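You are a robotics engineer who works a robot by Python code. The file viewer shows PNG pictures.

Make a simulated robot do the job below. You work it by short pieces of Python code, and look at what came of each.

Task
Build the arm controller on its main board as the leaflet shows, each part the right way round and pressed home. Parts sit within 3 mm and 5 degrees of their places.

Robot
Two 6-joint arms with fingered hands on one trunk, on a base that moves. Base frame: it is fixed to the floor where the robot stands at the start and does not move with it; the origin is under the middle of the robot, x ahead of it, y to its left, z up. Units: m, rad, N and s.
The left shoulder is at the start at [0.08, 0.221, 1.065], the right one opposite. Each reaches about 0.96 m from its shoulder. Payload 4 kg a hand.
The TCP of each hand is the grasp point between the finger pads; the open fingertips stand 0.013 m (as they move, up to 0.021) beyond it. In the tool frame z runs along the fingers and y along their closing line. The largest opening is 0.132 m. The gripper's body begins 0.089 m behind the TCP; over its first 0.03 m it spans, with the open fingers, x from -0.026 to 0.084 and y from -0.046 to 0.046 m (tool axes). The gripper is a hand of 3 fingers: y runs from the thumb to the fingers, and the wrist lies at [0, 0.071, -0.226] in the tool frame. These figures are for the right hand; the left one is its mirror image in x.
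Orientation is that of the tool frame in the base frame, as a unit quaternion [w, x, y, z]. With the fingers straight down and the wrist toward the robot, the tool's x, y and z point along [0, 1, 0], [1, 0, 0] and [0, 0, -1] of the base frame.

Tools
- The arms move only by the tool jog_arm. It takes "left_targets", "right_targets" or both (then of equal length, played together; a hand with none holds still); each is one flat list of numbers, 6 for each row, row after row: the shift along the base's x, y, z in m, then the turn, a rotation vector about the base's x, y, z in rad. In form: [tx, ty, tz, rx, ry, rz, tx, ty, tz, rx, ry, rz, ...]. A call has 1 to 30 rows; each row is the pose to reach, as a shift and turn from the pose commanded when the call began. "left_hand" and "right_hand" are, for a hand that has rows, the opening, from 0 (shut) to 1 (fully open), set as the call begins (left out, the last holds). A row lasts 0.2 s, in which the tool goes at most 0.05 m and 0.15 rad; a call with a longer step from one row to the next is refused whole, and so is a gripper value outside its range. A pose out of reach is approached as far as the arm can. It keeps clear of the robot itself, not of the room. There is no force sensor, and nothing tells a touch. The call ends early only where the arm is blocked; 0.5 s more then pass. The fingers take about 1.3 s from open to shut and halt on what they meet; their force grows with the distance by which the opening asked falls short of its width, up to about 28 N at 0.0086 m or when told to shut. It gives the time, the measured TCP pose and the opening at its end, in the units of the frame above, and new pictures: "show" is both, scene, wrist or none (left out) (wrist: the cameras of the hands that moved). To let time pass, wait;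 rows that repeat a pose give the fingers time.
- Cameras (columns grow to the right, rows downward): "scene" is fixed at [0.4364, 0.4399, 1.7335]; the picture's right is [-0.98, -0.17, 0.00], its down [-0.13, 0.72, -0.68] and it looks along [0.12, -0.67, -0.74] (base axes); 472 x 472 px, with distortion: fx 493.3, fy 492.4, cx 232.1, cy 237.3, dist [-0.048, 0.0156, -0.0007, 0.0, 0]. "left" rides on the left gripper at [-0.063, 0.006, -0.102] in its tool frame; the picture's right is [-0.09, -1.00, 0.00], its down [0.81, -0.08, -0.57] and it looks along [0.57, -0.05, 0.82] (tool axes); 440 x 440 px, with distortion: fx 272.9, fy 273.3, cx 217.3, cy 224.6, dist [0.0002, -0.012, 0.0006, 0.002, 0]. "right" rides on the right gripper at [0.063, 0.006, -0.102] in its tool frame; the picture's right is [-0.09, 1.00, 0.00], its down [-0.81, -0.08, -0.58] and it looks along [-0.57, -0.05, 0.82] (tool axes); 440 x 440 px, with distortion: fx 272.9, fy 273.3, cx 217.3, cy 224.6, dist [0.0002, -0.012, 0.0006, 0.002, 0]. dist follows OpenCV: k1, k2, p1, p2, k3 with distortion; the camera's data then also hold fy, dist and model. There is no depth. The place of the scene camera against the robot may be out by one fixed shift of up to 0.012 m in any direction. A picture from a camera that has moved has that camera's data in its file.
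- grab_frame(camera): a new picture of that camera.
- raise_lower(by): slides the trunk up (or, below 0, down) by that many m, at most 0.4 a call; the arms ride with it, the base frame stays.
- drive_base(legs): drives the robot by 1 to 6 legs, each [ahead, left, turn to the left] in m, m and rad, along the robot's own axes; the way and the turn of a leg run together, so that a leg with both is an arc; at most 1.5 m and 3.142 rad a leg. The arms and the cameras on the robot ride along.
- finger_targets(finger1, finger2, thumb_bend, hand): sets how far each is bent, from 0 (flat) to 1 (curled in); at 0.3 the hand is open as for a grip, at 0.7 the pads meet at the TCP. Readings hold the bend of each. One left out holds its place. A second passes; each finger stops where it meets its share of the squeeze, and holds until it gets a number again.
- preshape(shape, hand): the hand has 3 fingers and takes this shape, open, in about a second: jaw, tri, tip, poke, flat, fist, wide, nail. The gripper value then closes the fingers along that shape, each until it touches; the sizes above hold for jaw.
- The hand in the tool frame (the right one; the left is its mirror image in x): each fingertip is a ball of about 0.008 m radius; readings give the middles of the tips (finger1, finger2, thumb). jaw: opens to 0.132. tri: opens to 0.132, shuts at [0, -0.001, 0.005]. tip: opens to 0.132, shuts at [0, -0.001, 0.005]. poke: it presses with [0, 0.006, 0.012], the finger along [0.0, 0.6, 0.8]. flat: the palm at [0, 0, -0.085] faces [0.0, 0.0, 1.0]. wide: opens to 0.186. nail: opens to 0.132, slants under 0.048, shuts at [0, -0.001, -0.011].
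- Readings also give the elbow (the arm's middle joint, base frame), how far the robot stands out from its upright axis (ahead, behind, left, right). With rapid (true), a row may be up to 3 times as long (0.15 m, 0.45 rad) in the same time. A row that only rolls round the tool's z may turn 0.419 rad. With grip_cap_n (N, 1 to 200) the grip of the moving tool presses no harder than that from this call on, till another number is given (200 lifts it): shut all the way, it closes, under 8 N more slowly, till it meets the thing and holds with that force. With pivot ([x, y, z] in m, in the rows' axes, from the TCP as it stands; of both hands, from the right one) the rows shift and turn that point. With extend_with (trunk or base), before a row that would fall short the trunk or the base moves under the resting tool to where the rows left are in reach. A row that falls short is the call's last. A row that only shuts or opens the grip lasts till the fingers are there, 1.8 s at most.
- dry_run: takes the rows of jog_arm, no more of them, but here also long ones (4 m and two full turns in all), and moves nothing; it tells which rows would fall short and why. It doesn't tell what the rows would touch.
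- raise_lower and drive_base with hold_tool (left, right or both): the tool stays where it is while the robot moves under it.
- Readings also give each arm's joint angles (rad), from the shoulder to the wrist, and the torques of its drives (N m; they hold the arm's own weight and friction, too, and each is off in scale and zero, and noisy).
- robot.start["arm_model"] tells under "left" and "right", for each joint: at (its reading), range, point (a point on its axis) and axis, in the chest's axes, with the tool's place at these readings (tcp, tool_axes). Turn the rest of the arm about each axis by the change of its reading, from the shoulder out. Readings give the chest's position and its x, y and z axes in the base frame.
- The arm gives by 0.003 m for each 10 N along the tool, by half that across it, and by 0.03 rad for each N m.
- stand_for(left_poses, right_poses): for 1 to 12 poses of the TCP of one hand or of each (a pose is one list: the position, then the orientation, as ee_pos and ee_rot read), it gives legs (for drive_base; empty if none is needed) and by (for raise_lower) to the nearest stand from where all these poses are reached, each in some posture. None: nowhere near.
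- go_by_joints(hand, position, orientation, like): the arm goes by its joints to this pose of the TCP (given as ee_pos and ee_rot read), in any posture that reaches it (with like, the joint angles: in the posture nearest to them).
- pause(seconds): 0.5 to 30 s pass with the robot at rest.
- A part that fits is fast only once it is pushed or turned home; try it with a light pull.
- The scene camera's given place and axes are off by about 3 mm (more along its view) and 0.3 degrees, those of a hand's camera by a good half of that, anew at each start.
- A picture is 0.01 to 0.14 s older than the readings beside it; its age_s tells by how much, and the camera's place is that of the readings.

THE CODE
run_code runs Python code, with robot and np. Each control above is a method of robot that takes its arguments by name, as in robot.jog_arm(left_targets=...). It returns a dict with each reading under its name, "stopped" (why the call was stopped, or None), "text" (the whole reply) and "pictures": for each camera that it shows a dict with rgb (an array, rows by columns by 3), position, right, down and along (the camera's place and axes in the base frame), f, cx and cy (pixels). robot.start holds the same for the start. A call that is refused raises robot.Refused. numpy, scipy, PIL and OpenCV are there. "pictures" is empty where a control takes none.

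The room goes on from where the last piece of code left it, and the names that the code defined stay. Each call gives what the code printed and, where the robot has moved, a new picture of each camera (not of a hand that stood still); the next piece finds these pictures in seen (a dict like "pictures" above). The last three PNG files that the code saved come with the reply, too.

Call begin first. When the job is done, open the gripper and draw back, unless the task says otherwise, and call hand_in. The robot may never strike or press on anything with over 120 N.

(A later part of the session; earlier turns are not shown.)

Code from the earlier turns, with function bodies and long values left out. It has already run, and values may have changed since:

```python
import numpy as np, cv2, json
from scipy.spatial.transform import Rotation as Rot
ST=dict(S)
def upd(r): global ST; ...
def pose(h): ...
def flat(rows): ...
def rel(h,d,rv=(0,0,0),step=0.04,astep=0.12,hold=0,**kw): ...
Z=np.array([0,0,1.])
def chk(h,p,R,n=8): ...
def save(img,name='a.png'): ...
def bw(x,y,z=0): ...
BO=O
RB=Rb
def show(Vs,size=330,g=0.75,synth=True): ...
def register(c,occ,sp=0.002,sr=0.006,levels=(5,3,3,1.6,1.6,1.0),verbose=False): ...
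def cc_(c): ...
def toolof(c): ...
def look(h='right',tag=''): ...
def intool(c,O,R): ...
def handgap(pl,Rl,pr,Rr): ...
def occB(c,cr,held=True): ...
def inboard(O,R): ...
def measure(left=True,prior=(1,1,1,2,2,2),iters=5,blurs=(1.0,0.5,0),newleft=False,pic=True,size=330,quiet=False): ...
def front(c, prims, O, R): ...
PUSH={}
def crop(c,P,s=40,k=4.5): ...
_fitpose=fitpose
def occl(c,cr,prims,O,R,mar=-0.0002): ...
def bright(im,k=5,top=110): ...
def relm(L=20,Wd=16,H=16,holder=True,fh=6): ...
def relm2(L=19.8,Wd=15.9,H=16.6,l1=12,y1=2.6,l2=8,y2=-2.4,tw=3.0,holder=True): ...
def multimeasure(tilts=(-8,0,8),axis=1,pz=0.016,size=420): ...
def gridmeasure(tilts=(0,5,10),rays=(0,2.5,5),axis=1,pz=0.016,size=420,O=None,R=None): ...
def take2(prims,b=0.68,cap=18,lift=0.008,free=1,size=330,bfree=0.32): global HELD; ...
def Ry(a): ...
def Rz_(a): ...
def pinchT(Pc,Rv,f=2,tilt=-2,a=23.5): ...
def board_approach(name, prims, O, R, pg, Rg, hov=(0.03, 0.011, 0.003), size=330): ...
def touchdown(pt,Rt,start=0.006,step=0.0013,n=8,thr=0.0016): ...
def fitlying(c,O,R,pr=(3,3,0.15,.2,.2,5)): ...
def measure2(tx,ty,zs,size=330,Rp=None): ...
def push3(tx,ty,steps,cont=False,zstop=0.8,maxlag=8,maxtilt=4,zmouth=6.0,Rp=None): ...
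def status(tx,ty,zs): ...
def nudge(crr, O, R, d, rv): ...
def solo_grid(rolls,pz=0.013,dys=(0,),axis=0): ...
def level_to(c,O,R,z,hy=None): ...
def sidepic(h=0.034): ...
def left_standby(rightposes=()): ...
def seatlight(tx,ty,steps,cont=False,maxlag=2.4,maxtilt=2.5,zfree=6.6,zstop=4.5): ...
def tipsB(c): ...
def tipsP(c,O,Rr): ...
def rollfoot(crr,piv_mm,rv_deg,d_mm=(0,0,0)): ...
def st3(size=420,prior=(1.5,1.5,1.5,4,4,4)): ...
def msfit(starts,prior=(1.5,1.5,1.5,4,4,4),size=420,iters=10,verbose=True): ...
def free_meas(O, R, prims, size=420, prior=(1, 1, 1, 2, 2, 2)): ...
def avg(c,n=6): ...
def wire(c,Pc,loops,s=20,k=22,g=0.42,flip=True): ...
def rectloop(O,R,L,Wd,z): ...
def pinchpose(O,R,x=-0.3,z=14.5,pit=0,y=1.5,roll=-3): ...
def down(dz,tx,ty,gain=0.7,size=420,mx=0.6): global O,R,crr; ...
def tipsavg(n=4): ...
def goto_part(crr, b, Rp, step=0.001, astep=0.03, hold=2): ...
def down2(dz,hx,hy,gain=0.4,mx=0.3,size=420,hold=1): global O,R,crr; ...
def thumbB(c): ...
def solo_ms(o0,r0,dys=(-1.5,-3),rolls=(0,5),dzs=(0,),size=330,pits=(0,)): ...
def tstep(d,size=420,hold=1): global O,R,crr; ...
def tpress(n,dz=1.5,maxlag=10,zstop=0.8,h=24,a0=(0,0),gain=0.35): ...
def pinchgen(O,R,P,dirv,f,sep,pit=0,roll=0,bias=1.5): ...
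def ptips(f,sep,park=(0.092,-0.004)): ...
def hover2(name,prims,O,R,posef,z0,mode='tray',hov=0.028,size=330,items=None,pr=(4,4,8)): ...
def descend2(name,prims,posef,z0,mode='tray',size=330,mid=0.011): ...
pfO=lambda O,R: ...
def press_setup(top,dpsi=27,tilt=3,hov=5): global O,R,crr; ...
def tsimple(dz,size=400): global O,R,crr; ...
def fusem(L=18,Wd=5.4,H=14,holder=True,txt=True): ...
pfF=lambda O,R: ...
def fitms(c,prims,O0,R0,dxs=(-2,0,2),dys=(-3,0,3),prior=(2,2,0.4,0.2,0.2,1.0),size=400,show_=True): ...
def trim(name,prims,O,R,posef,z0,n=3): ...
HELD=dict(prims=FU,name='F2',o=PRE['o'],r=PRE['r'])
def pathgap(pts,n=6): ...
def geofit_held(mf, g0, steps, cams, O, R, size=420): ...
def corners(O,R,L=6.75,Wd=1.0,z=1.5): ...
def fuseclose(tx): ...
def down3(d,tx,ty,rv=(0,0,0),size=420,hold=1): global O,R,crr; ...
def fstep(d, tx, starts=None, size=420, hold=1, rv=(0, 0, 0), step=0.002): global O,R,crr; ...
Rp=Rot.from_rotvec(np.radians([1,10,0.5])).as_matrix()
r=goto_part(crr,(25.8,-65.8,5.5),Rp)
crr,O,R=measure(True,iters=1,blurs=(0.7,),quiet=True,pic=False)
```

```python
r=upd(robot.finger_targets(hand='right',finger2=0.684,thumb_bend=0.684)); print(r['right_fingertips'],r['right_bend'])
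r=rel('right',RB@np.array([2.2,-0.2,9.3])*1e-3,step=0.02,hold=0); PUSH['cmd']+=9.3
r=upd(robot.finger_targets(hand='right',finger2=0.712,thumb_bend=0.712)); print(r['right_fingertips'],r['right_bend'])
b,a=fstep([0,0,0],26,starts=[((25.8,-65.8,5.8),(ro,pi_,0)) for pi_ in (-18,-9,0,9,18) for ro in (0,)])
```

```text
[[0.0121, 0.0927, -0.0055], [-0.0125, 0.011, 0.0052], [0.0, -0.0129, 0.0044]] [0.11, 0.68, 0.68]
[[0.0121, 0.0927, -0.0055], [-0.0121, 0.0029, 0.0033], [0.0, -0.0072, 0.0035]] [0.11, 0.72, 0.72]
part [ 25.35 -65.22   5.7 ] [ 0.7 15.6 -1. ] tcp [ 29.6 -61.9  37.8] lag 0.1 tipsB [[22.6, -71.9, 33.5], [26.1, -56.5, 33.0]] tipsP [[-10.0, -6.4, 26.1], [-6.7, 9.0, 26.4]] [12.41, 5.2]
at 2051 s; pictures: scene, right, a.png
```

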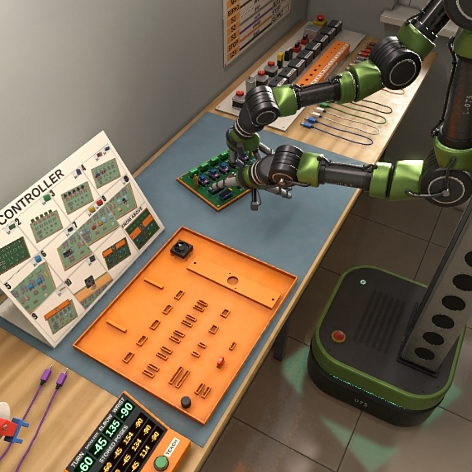

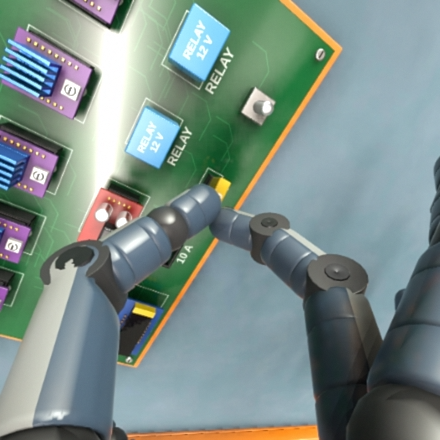

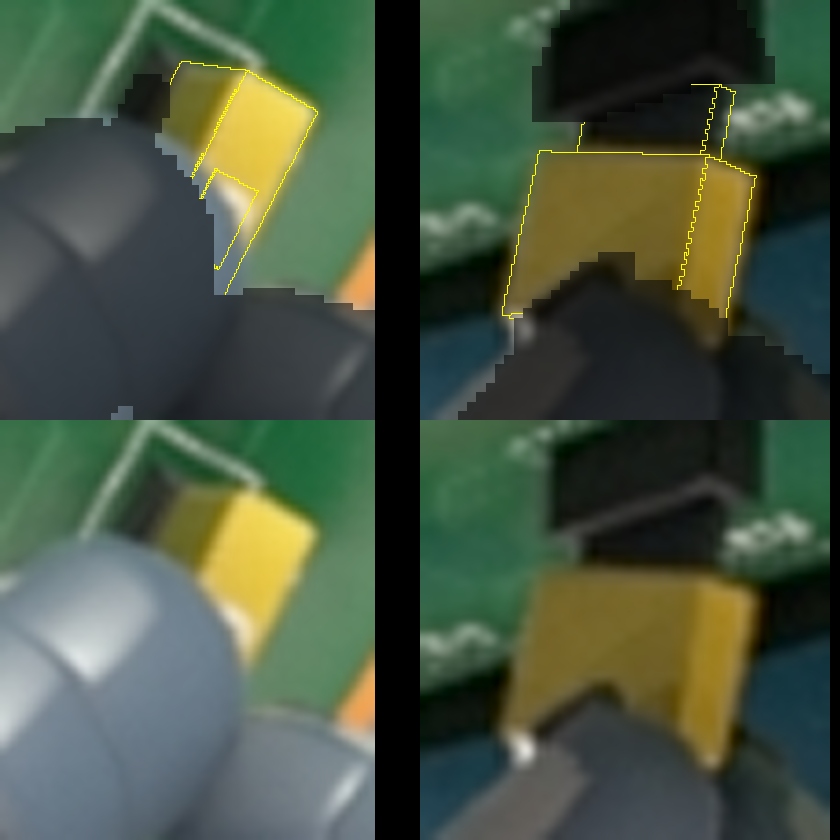

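```python
p,Rr=pose('right'); tb=tipsB(crr); mid=bw(*(tb[1:].mean(0)/1e3))
for ang in (0,6,10):
    Q=Rot.from_rotvec(Z*np.radians(ang)).as_matrix(); print(ang,chk('right',p+RB[:,0]*0.009,Q@Rr)[0],handgap(*pose('left'),p,Q@Rr))
p0,R0=toolof(crr)
def rowmid(d,ang):
    Q=Rot.from_rotvec(Z*np.radians(ang)).as_matrix(); return np.r_[mid+RB@np.array(d)*1e-3+Q@(p0-mid)-p0,Z*np.radians(ang)]
rows=[rowmid([0.5,0,1.0],0),rowmid([4.5,0,0.0],3),rowmid([8.5,0,-1.6],6),rowmid([8.5,0,-1.6],6)]
r=upd(robot.jog_arm(right_targets=flat(rows))); PUSH['cmd']+=rows[-1][2]*1e3
b,a=fstep([0,0,0],26,starts=[((25.4,-65.5,5.7),(ro,pi_,0)) for pi_ in (16,23) for ro in (-5,0,5)])
```

```text
0 0.29 50.7
6 0.17 48.3
10 0.09 46.8
part [ 22.16 -68.63   7.76] [ 1.7 25.6  1.4] tcp [ 37.6 -60.3  36.9] lag 0.8 tipsB [[31.8, -70.9, 32.6], [33.7, -55.3, 32.1]] tipsP [[-2.2, -1.6, 26.6], [0.3, 14.0, 26.6]] [11.67, 5.28]
at 2052 s; pictures: scene, right, a.png
```

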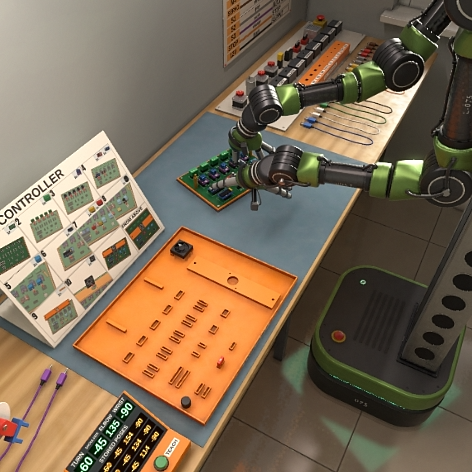

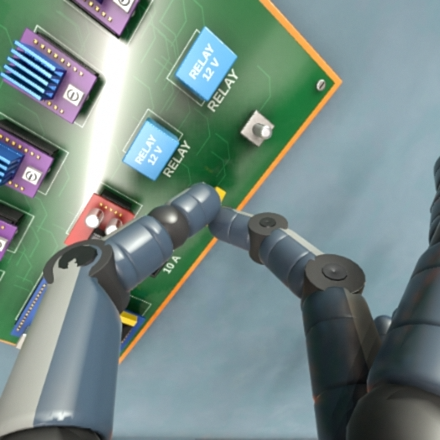

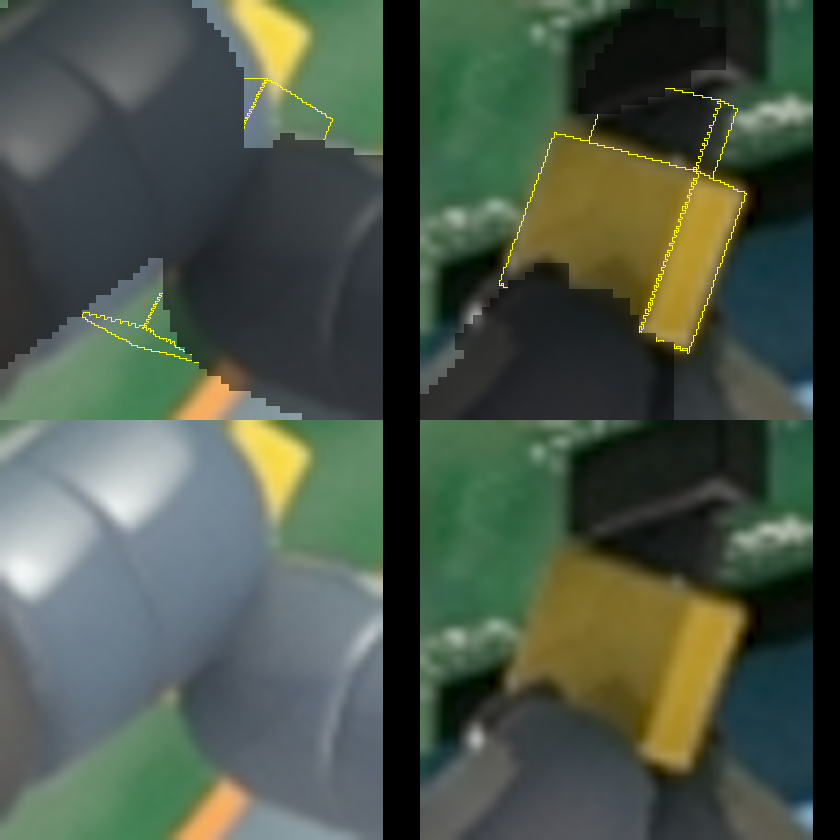

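```python
crr,O,R=msfit([((25.4,-65.6,5.8),(ro,pi_,0)) for pi_ in (24,28,32) for ro in (-6,0,6)],prior=(0.4,0.3,0.4,4,4,2))
print(inboard(O,R),tipsP(crr,O,R)); fuseclose(26)
```

```text
[13.57  5.87] [ 25.13 -65.38   5.82] [-1.3  27.95  0.27]
[13.44  5.81] [ 25.04 -65.39   5.81] [-1.51 28.33 -0.25]
[11.25  6.14] [ 24.76 -65.72   6.8 ] [ 5.15 22.54  0.22]
[13.34  5.87] [ 25.15 -65.2    5.77] [-0.72 27.88  0.18]
[13.72  5.85] [ 25.06 -65.54   5.83] [-1.85 28.23 -0.03]
[13.73  5.79] [ 25.01 -65.61   5.82] [-2.1  28.35 -0.19]
[13.5   5.85] [ 25.06 -65.29   5.8 ] [-1.01 28.15  0.19]
[13.43  5.87] [ 25.12 -65.35   5.85] [-1.22 28.05  0.18]
[13.49  5.96] [ 25.01 -65.23   5.81] [-0.64 28.36  0.32]
(array([ 24.7646, -65.7218,   6.7972]), array([ 5.1486, 22.5393,  0.2184])) [[ 53.08 -46.54  86.95]
 [ -3.53  -2.81  26.86]
 [ -1.23  12.75  25.77]]
at 2052 s; pictures: a.png, b.png
```

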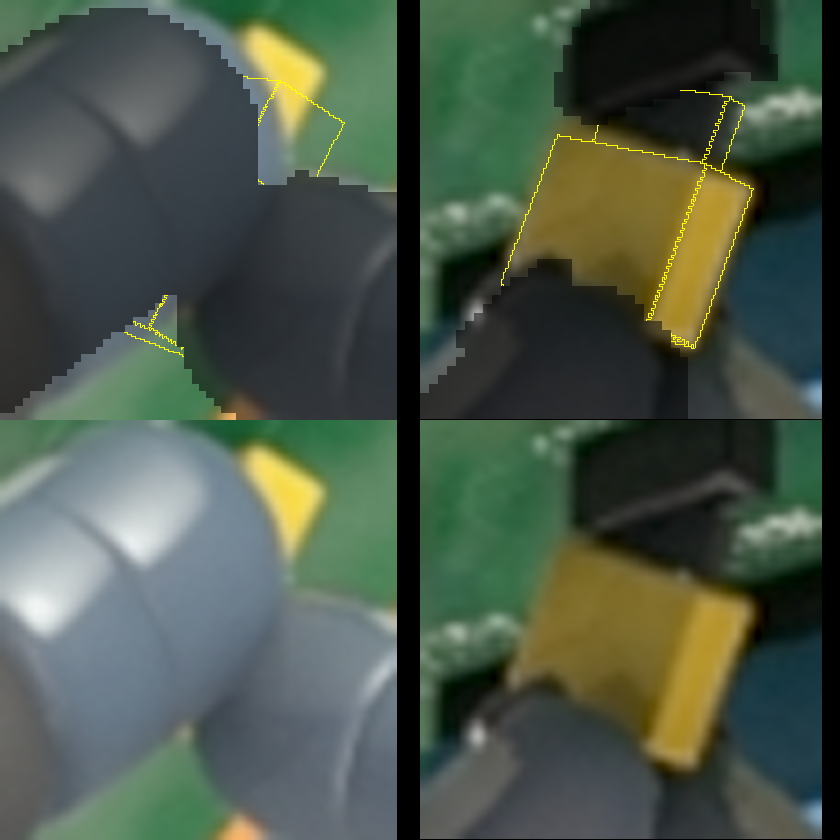

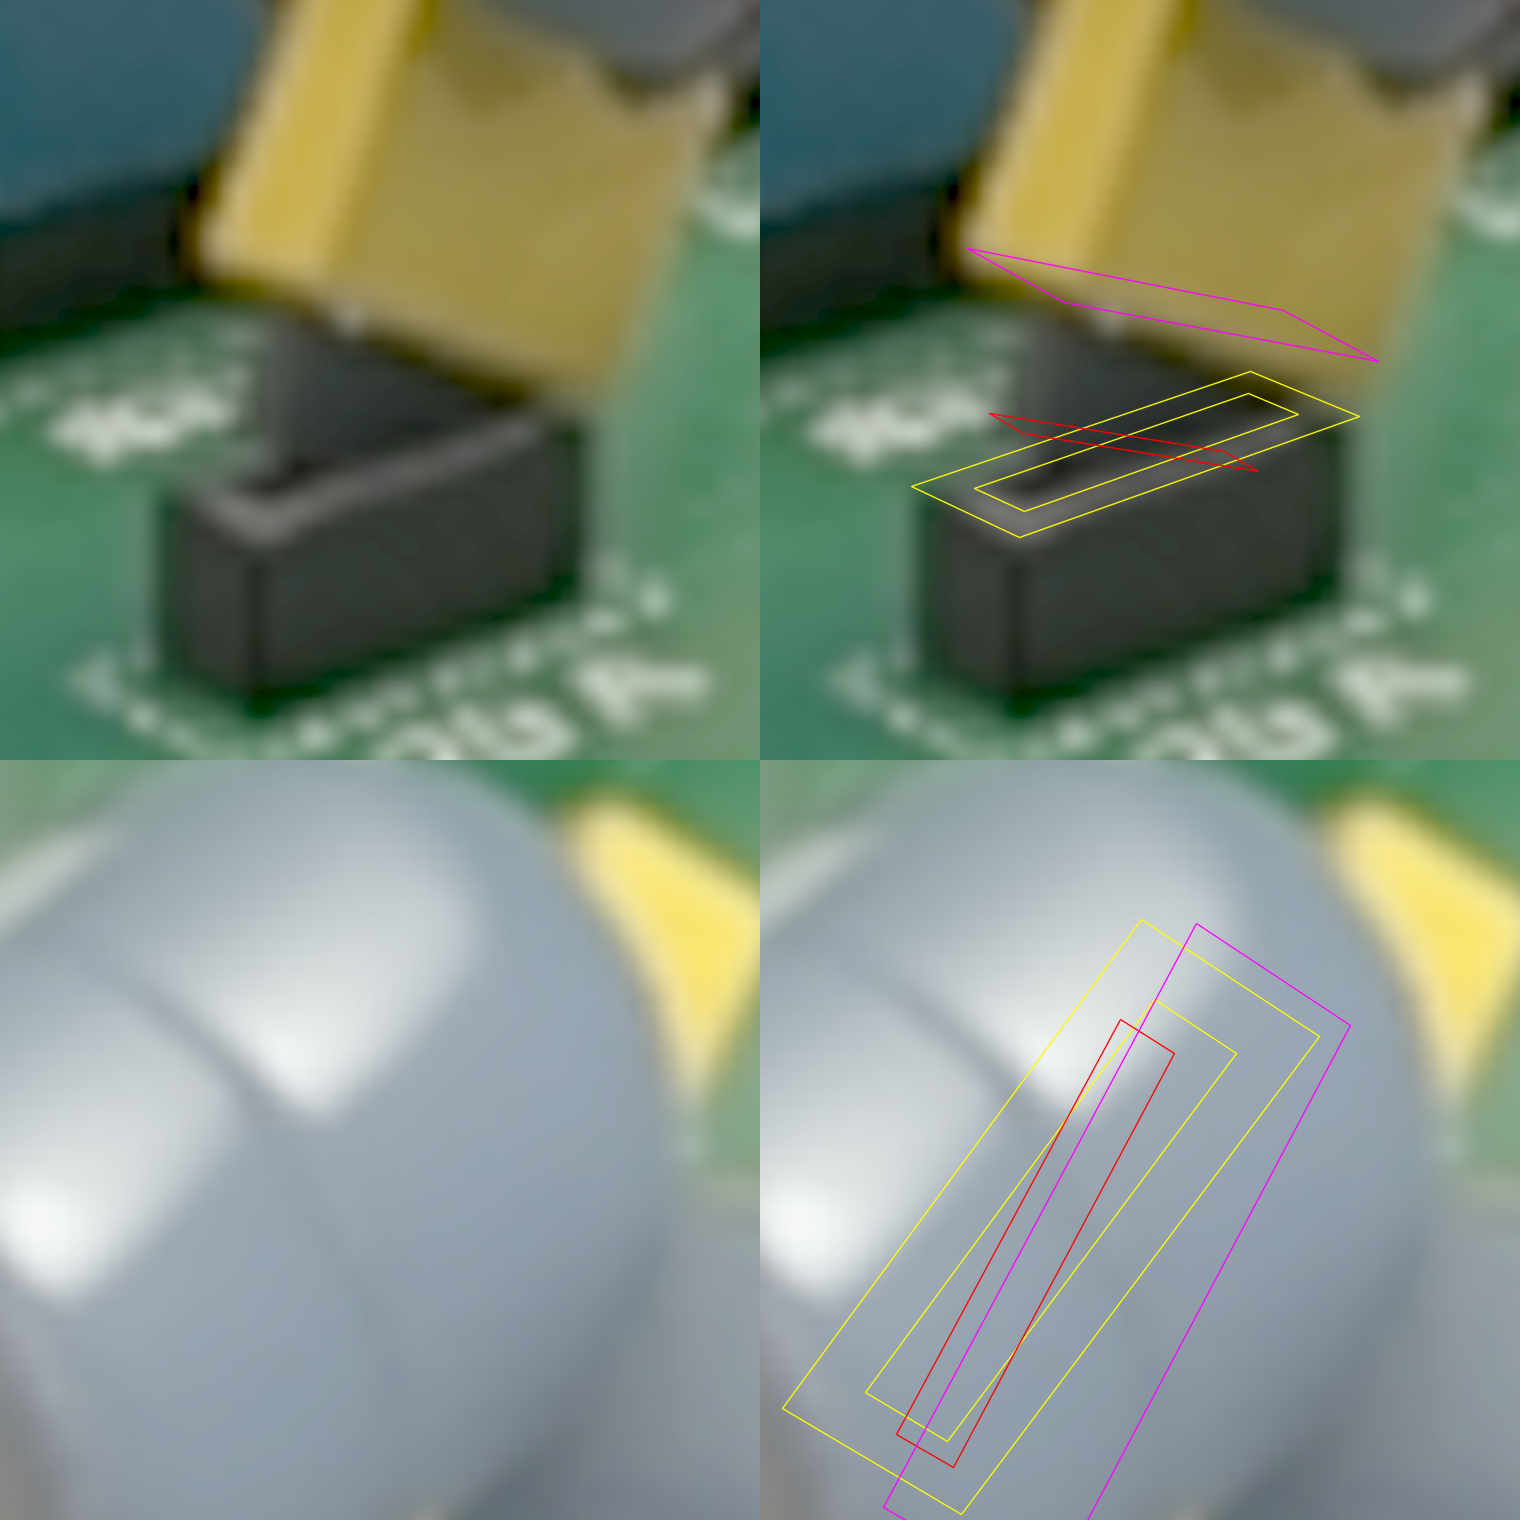

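```python
def fstep2(d,tx,starts,size=420,hold=1,step=0.002,prior=(0.4,0.3,1.0,4,4,2),wr=0.15,rows=None):
    # as fstep, but the choice among the fits goes mainly by the left camera (the V hides the fuse from the right one)
    global crr,O,R
    r=None
    if rows is not None:
        r=upd(robot.jog_arm(right_targets=flat([np.r_[RB@np.array(q)*1e-3,0,0,0] for q in rows]))); PUSH['cmd']+=rows[-1][2]
    elif np.abs(d).max()>0:
        r=rel('right',RB@np.array(d)*1e-3,step=step,hold=hold); PUSH['cmd']+=d[2]
    cr=look('right'); HELD['o'],HELD['r']=intool(cr,O,R); crr,n1=register(cr,occB(cr,cr),levels=(5,3,3,1.6,1.6))
    HELD['o'],HELD['r']=intool(crr,O,R); measure(True,iters=1,blurs=(0.7,),quiet=True,pic=False)
    cams=HELD['cams']; prims=HELD['prims']; crr=cams[0]; res=[]
    for (b,a) in starts:
        O1,R1=bw(*(np.array(b)/1e3)),RB@Rot.from_rotvec(np.radians(a)).as_matrix()
        for rep in range(2):
            ms=[occl(c,crr,prims,O1,R1)|front(c,prims,O1,R1) for c in cams]
            ms[0]=cv2.dilate(ms[0].astype(np.uint8),np.ones((5,5),np.uint8))>0
            O1,R1,x,sd,Vs=_fitpose(cams,prims,O1,R1,prior,ms,5,(1.5,1.2,0.8,0.5) if rep==0 else (0.8,0.5,0),4)
        e=[np.minimum(np.abs(v.img-v.m0).mean(2),30)[v.use].mean() for v in Vs]
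        res.append((e[1]+wr*np.nan_to_num(e[0]),O1,R1,Vs,e))
    best=min(res,key=lambda t:t[0]); O,R=best[1],best[2]; HELD['o'],HELD['r']=intool(crr,O,R); save(show(best[3],size))
    b,a=inboard(O,R); tc=RB.T@(toolof(crr)[0]-BO)*1000; PUSH['lag']=tc[2]-PUSH['cmd']
    print('part',np.round(b,2),np.round(a,1),'e',np.round(best[4],1),'tcp',np.round(tc,1),'lag %.1f'%PUSH['lag'],'midB',np.round(tipsB(crr)[1:].mean(0),1),'tipsP',np.round(tipsP(crr,O,R)[1:],1).tolist(),ST['right_joint torques'][1:4:2],(r or {}).get('stopped') or '')
    return b,a
O,R=bw(0.0251,-0.06535,0.0058),RB@Rot.from_rotvec(np.radians([-1,28,0.2])).as_matrix()
b,a=fstep2(None,26,[((25.1,-65.4,5.8),(ro,28,0)) for ro in (-3,3)],rows=[(0.6,-0.3,1.2),(3.6,-0.6,-0.4),(3.1,-0.6,-1.4),(3.1,-0.6,-1.4)])
```

```text
part [ 24.7  -65.38   6.15] [ 5.5 29.3  1.4] e [10.3  5.8] tcp [ 41.4 -61.9  34.4] lag -0.2 midB [ 37.6 -65.8  30.1] tipsP [[-0.6, -7.9, 28.3], [-0.3, 11.6, 26.0]] [12.99, 5.75]
at 2053 s; pictures: scene, right, a.png
```

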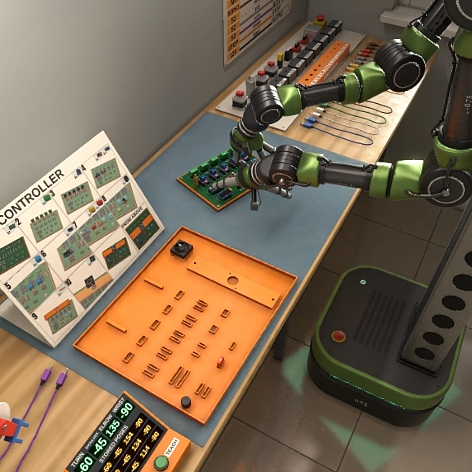

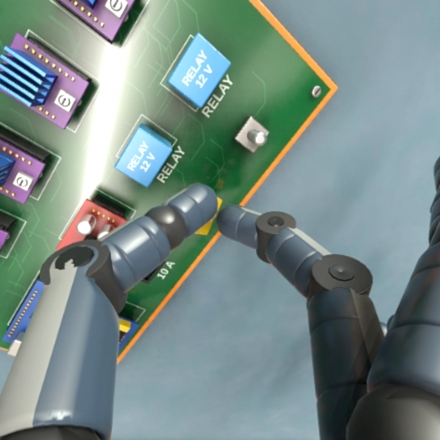

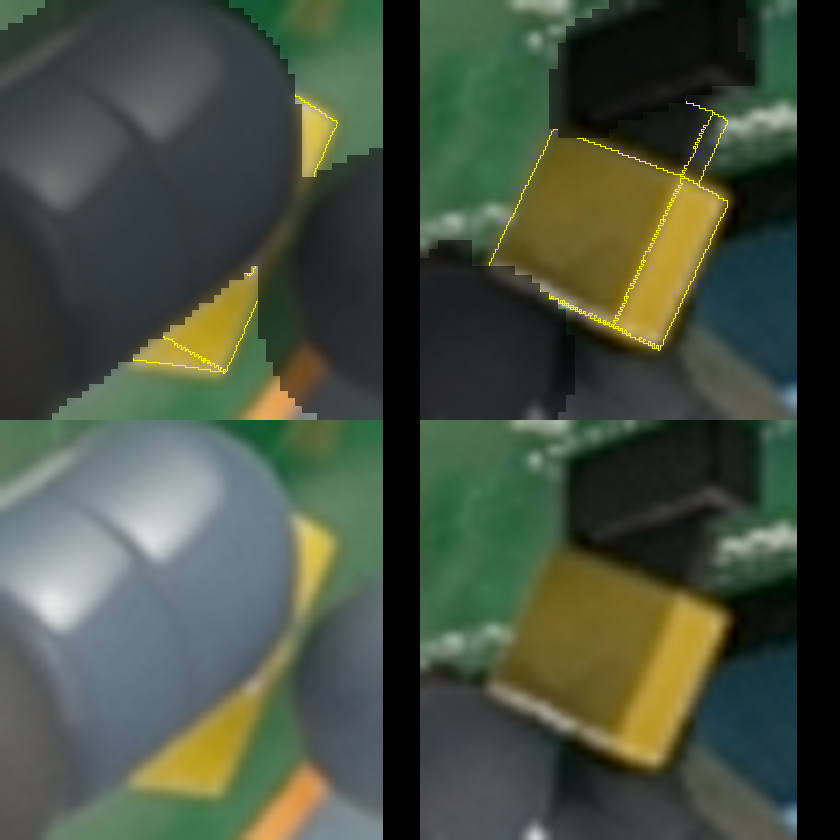

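```python
print(ST['right_fingertips'],ST['right_bend'],tipsB(crr))
r=upd(robot.pause(seconds=0.5)); print(r['right_fingertips'],r['right_bend'])
cl=avg(HELD['cams'][1],4); save(crop(cl,O+R@np.array([0,0,0.018]),30,12) if False else wire(cl,O+R@np.array([0,0,0.018]),[(rectloop(O,R,18.2,5.6,20.9),(255,0,255))],s=32,k=12,g=0.6),'b.png')
```

```text
[[0.0121, 0.0927, -0.0055], [-0.0125, 0.0068, 0.0039], [0.0005, -0.0079, 0.0031]] [0.11, 0.71, 0.71] [[ 110.56 -119.87   59.58]
 [  38.05  -75.66   30.23]
 [  37.22  -56.04   29.97]]
[[0.0121, 0.0927, -0.0055], [-0.0122, 0.0059, 0.0039], [-0.0006, -0.0084, 0.0042]] [0.11, 0.71, 0.71]
at 2054 s; pictures: scene, b.png
```

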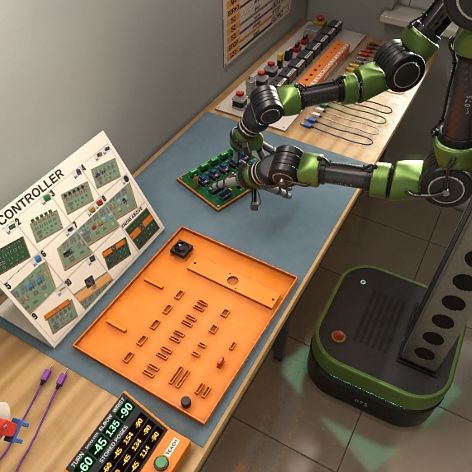

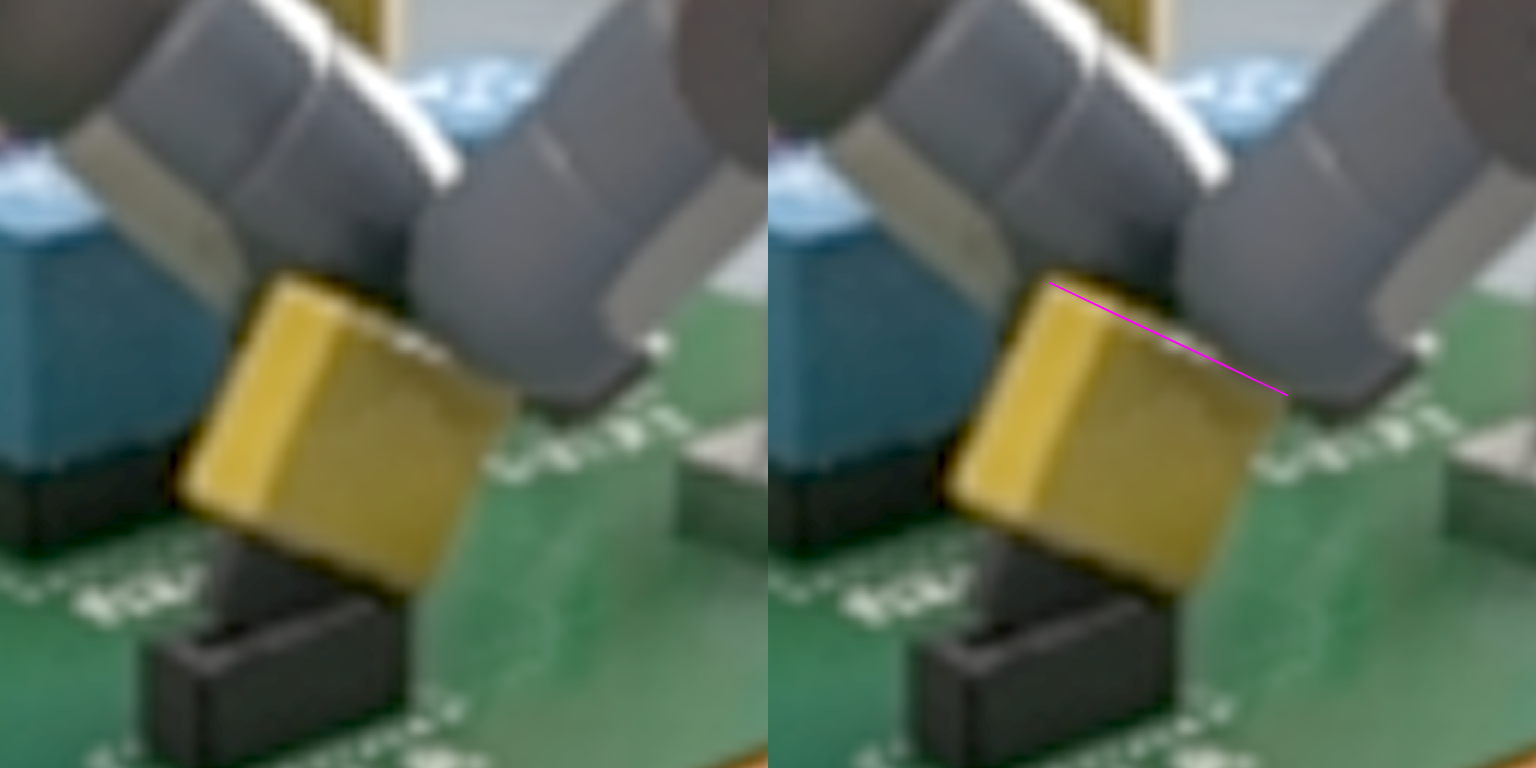

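```python
r=rel('right',RB@np.array([-2.0,0.7,1.3])*1e-3,step=0.004,hold=0); PUSH['cmd']+=1.3
r=upd(robot.finger_targets(hand='right',finger2=0.722,thumb_bend=0.722)); print(r['right_fingertips'],r['right_bend'])
r=upd(robot.pause(seconds=0.6)); print(r['right_fingertips'],r['right_bend'])
b,a=fstep2([0,0,0],26,[((25.0,-65.4,5.9),(ro,29,0)) for ro in (-3,3)])
```

```text
[[0.0121, 0.0927, -0.0055], [-0.0122, 0.0047, 0.0044], [0.0002, -0.0072, 0.0034]] [0.11, 0.72, 0.72]
[[0.0121, 0.0927, -0.0055], [-0.0122, 0.0047, 0.0044], [0.0002, -0.0072, 0.0034]] [0.11, 0.72, 0.72]
part [ 25.16 -64.98   6.02] [ 4.  25.4 -0.5] e [16.4  4.5] tcp [ 38.9 -61.1  35.7] lag -0.3 midB [ 34.8 -64.6  30.8] tipsP [[-2.2, -6.3, 26.7], [-1.7, 10.9, 26.1]] [12.84, 5.63]
at 2056 s; pictures: scene, a.png
```

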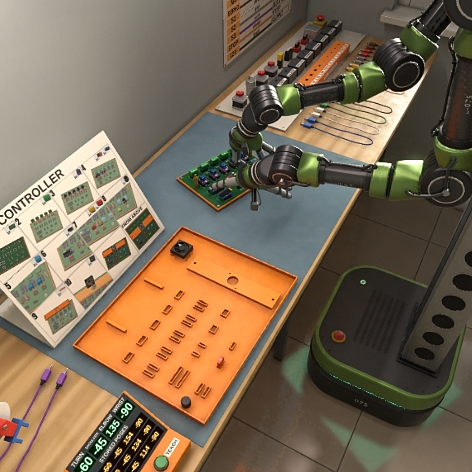

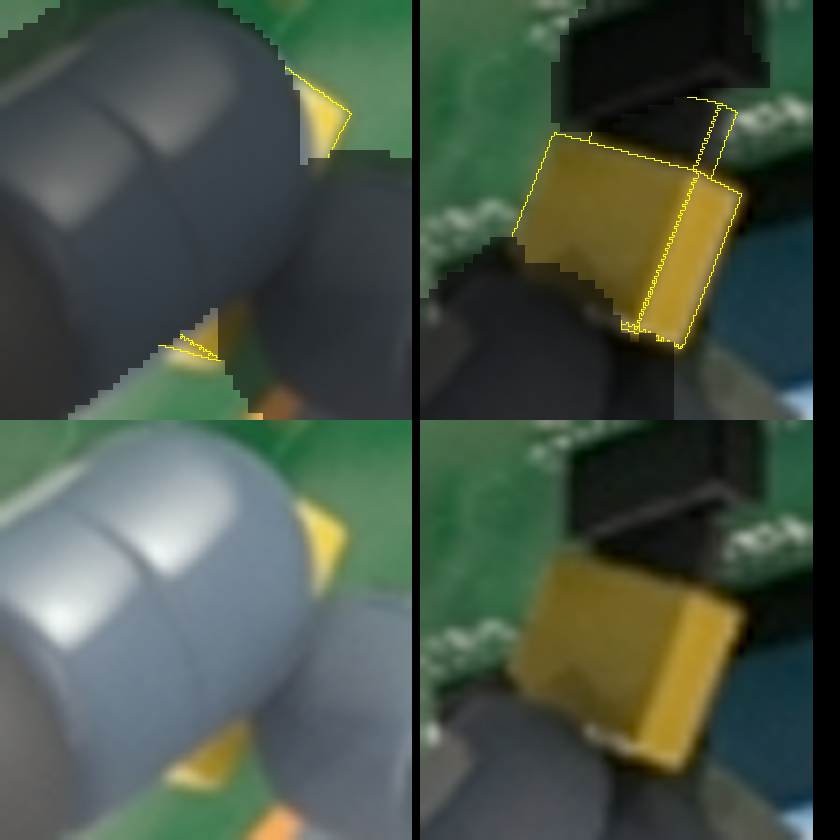

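```python
b,a=fstep2([-3.5,0.5,0],26,[((25.5,-65.6,5.9),(ro,pi_,0)) for ro in (0,4) for pi_ in (12,18,25)],step=0.0015)
```

```text
part [ 25.   -65.16   6.  ] [ 4. 19. -0.] e [13.   4.9] tcp [ 35.6 -61.   36. ] lag 0.0 midB [ 31.7 -65.8  31.9] tipsP [[-3.5, -6.7, 28.0], [-0.8, 9.2, 25.3]] [13.6, 5.15]
at 2057 s; pictures: scene, a.png
```

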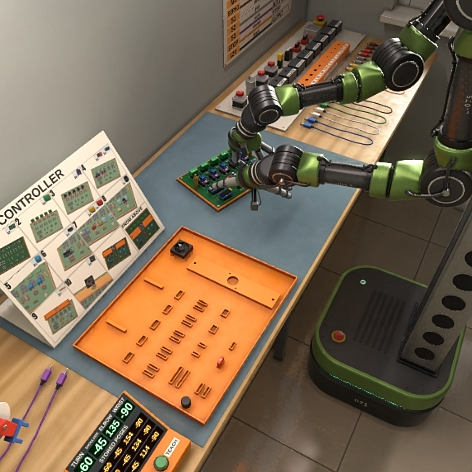

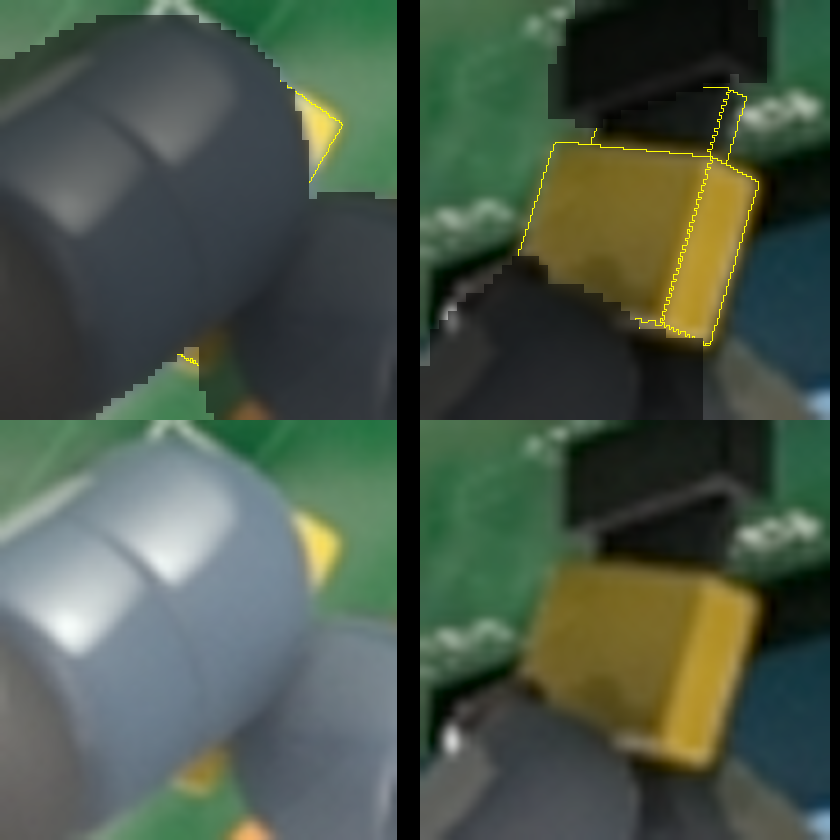

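```python
b,a=fstep2([-3.2,0.9,-0.2],26,[((25.4,-65.6,5.9),(ro,pi_,0)) for ro in (0,4) for pi_ in (8,13,19)],step=0.0015)
fuseclose(26)
```

```text
part [ 24.7  -65.28   4.88] [-2.2 16.1 -0.5] e [12.9  5.7] tcp [ 32.7 -59.8  35.6] lag -0.2 midB [ 28.3 -63.5  32.7] tipsP [[-5.7, -7.0, 28.3], [-2.8, 8.3, 27.3]] [13.28, 5.28]
at 2059 s; pictures: scene, right, a.png, b.png
```

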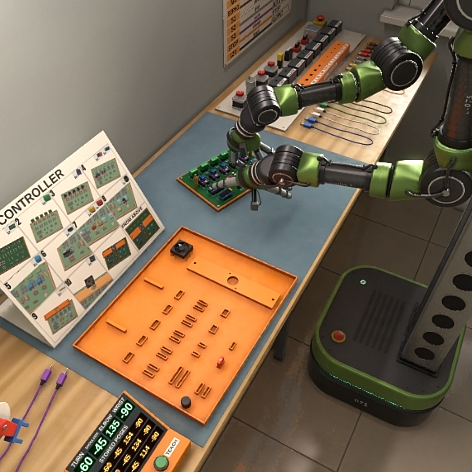

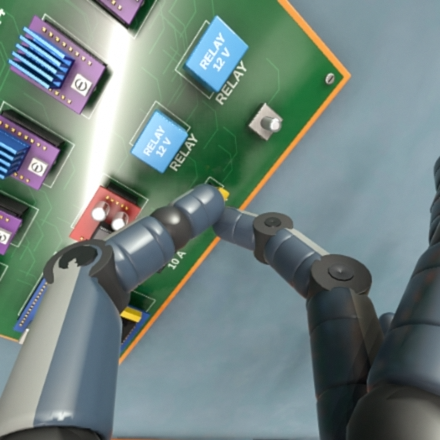

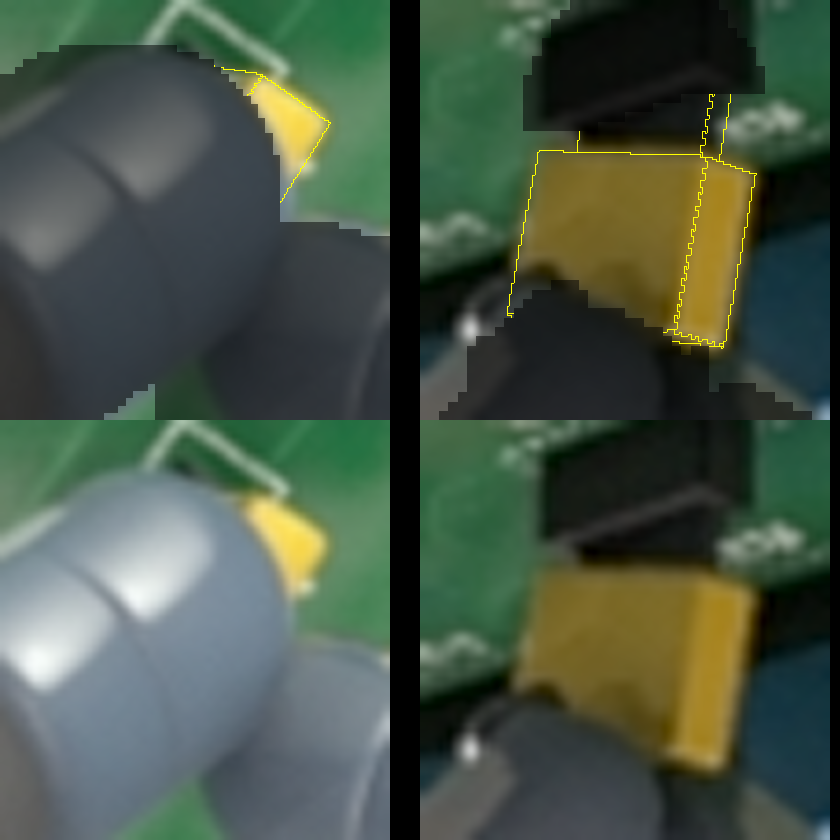

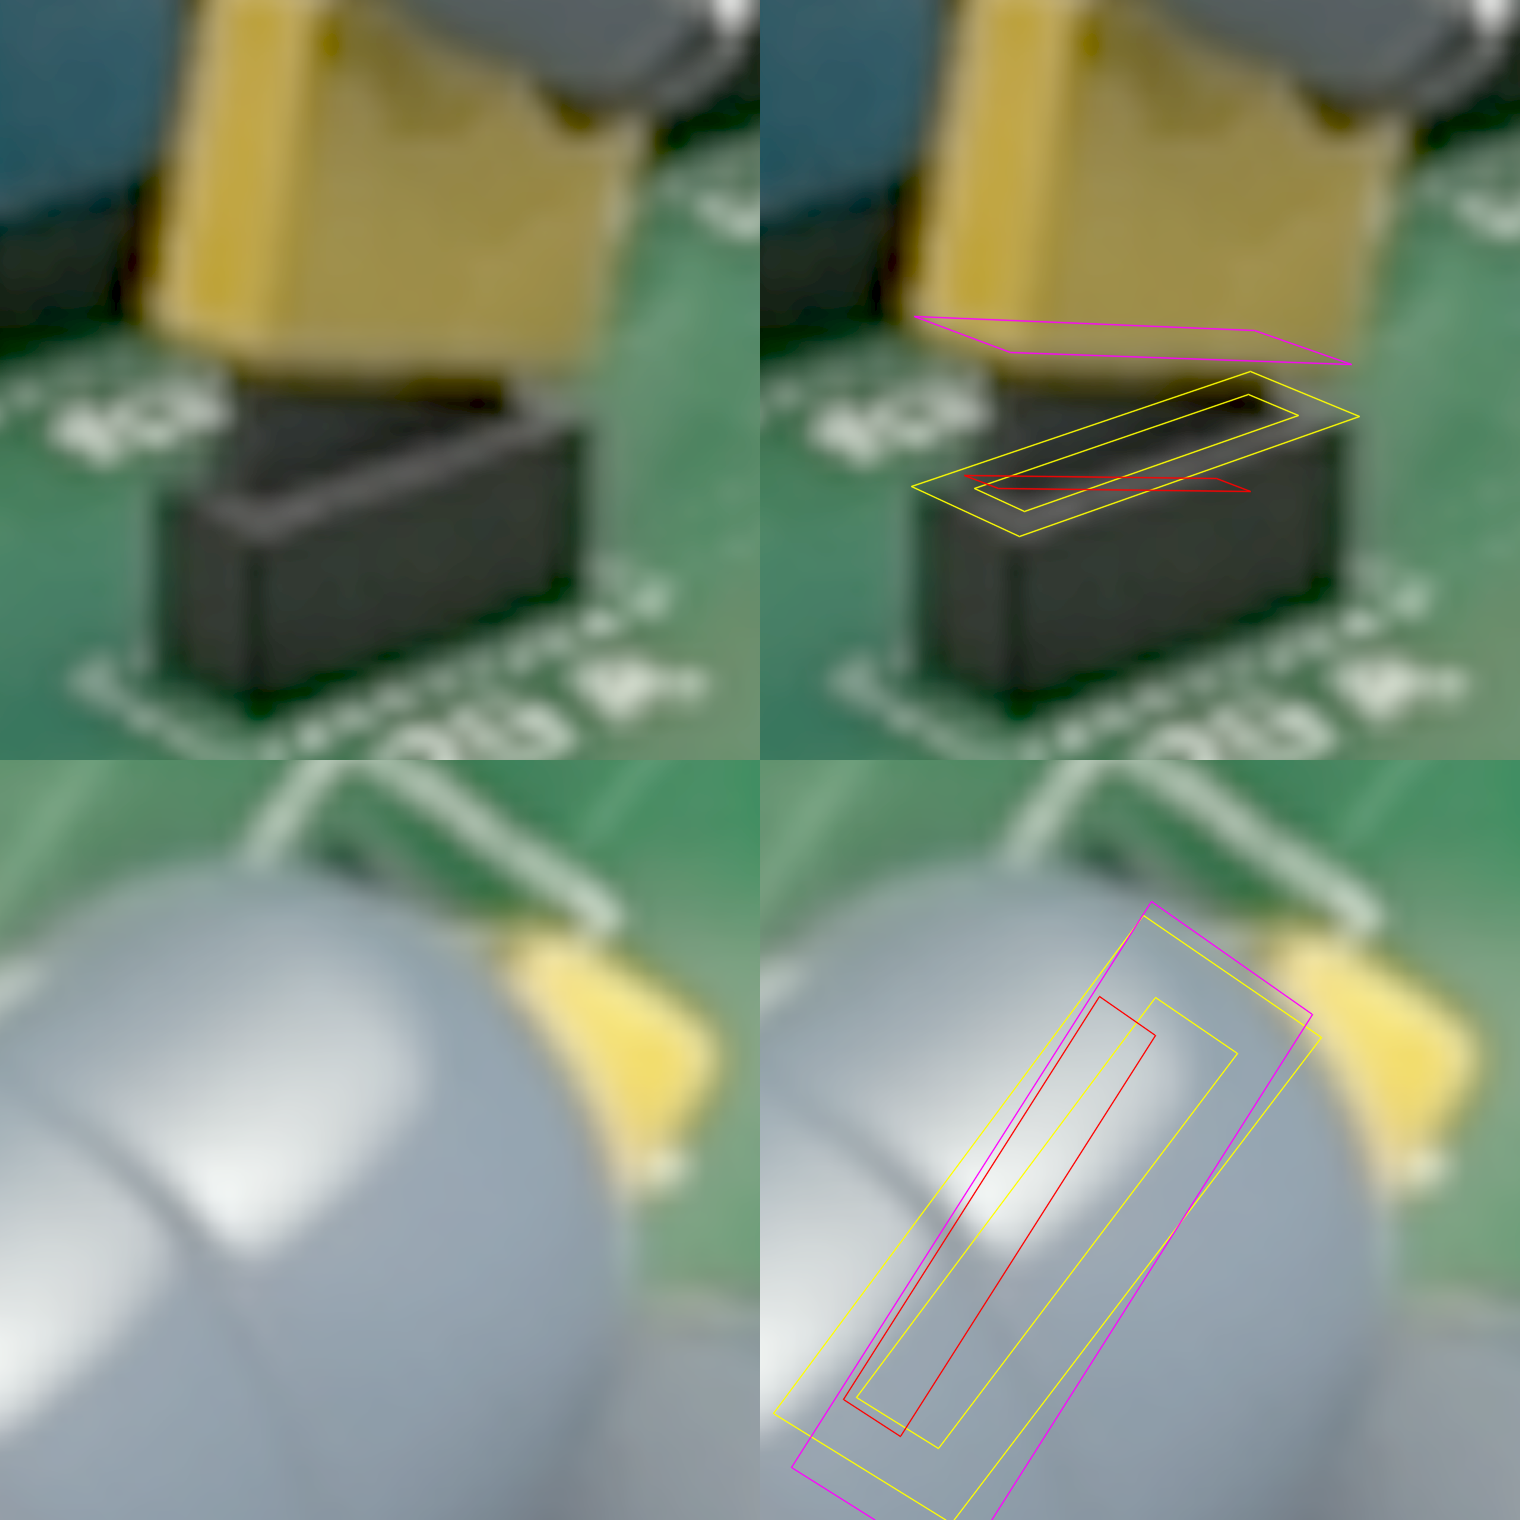

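```python
b,a=fstep2([-2.0,-0.2,-1.3],26,[((25.4,-65.6,z),(0,pi_,0)) for z in (3.5,5) for pi_ in (5,10,16)],step=0.0015)
```

```text
part [ 24.71 -64.88   4.77] [-1.  13.1  0.5] e [13.2  5.1] tcp [ 30.8 -59.6  34.9] lag 0.4 midB [ 25.7 -62.8  30.8] tipsP [[-5.8, -6.6, 25.1], [-4.1, 10.0, 26.2]] [12.5, 5.29]
at 2060 s; pictures: scene, a.png
```

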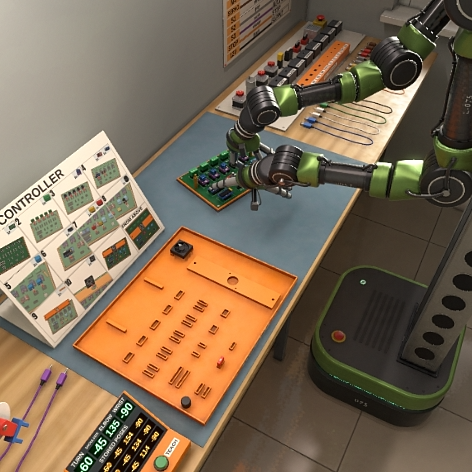

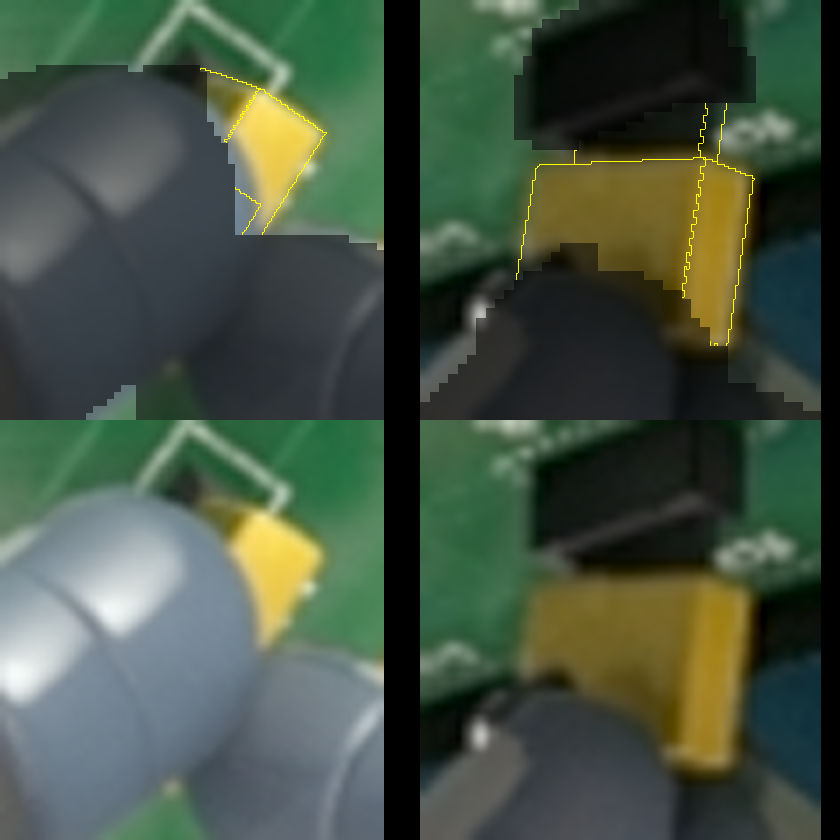

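```python
def footclose(tx,s=12,k=32,zf=(1.3,)):
    Sf=bw(tx/1e3,-0.066,0); cl=avg(HELD['cams'][1],10)
    loops=[(rectloop(Sf,RB,14.3,2.9,8.0),(255,255,0)),(rectloop(Sf,RB,17.7,6.3,8.0),(255,255,0)),(rectloop(O,R,18.2,5.6,7.5),(255,0,255))]+[(rectloop(O,R,13.5,2.0,z),(255,0,0)) for z in zf]
    save(wire(cl,Sf+Z*0.009-RB[:,0]*0.002,loops,s=s,k=k,g=0.45),'b.png')
footclose(26,16,24)
```

```text
at 2060 s; pictures: b.png
```

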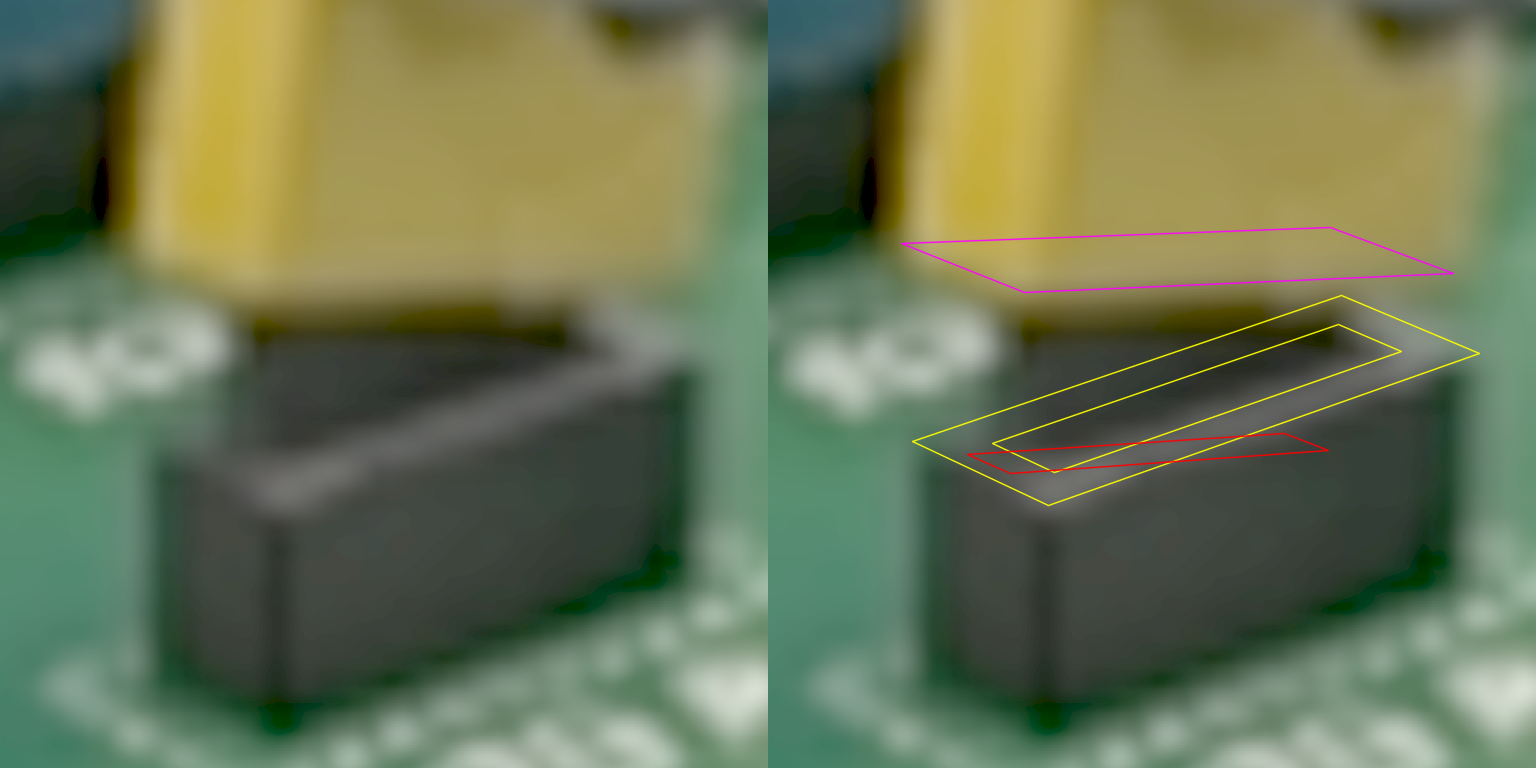

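```python
b,a=fstep2([0,-0.4,-1.2],26,[((25.4,-65.6,z),(0,pi_,0)) for z in (3.5,5) for pi_ in (8,13)],step=0.0015)
b,a=fstep2([-2.0,-0.2,-0.3],26,[((25.4,-65.6,z),(0,pi_,0)) for z in (2.5,4.5) for pi_ in (3,8,13)],step=0.0015)
```

```text
part [ 25.11 -64.95   4.73] [-0.1 12.7 -0.7] e [7.4 5.2] tcp [ 30.  -59.3  34.8] lag 1.5 midB [ 27.5 -65.2  31.4] tipsP [[-4.2, -8.4, 26.6], [-3.0, 7.7, 26.5]] [11.59, 4.78] 
part [ 25.44 -65.15   4.97] [0.6 7.2 1.4] e [7.8 4.9] tcp [ 28.4 -60.1  34.6] lag 1.6 midB [ 25.1 -64.6  30.9] tipsP [[-4.2, -7.1, 25.4], [-2.9, 8.8, 26.0]] [12.35, 4.41]
at 2062 s; pictures: scene, a.png
```

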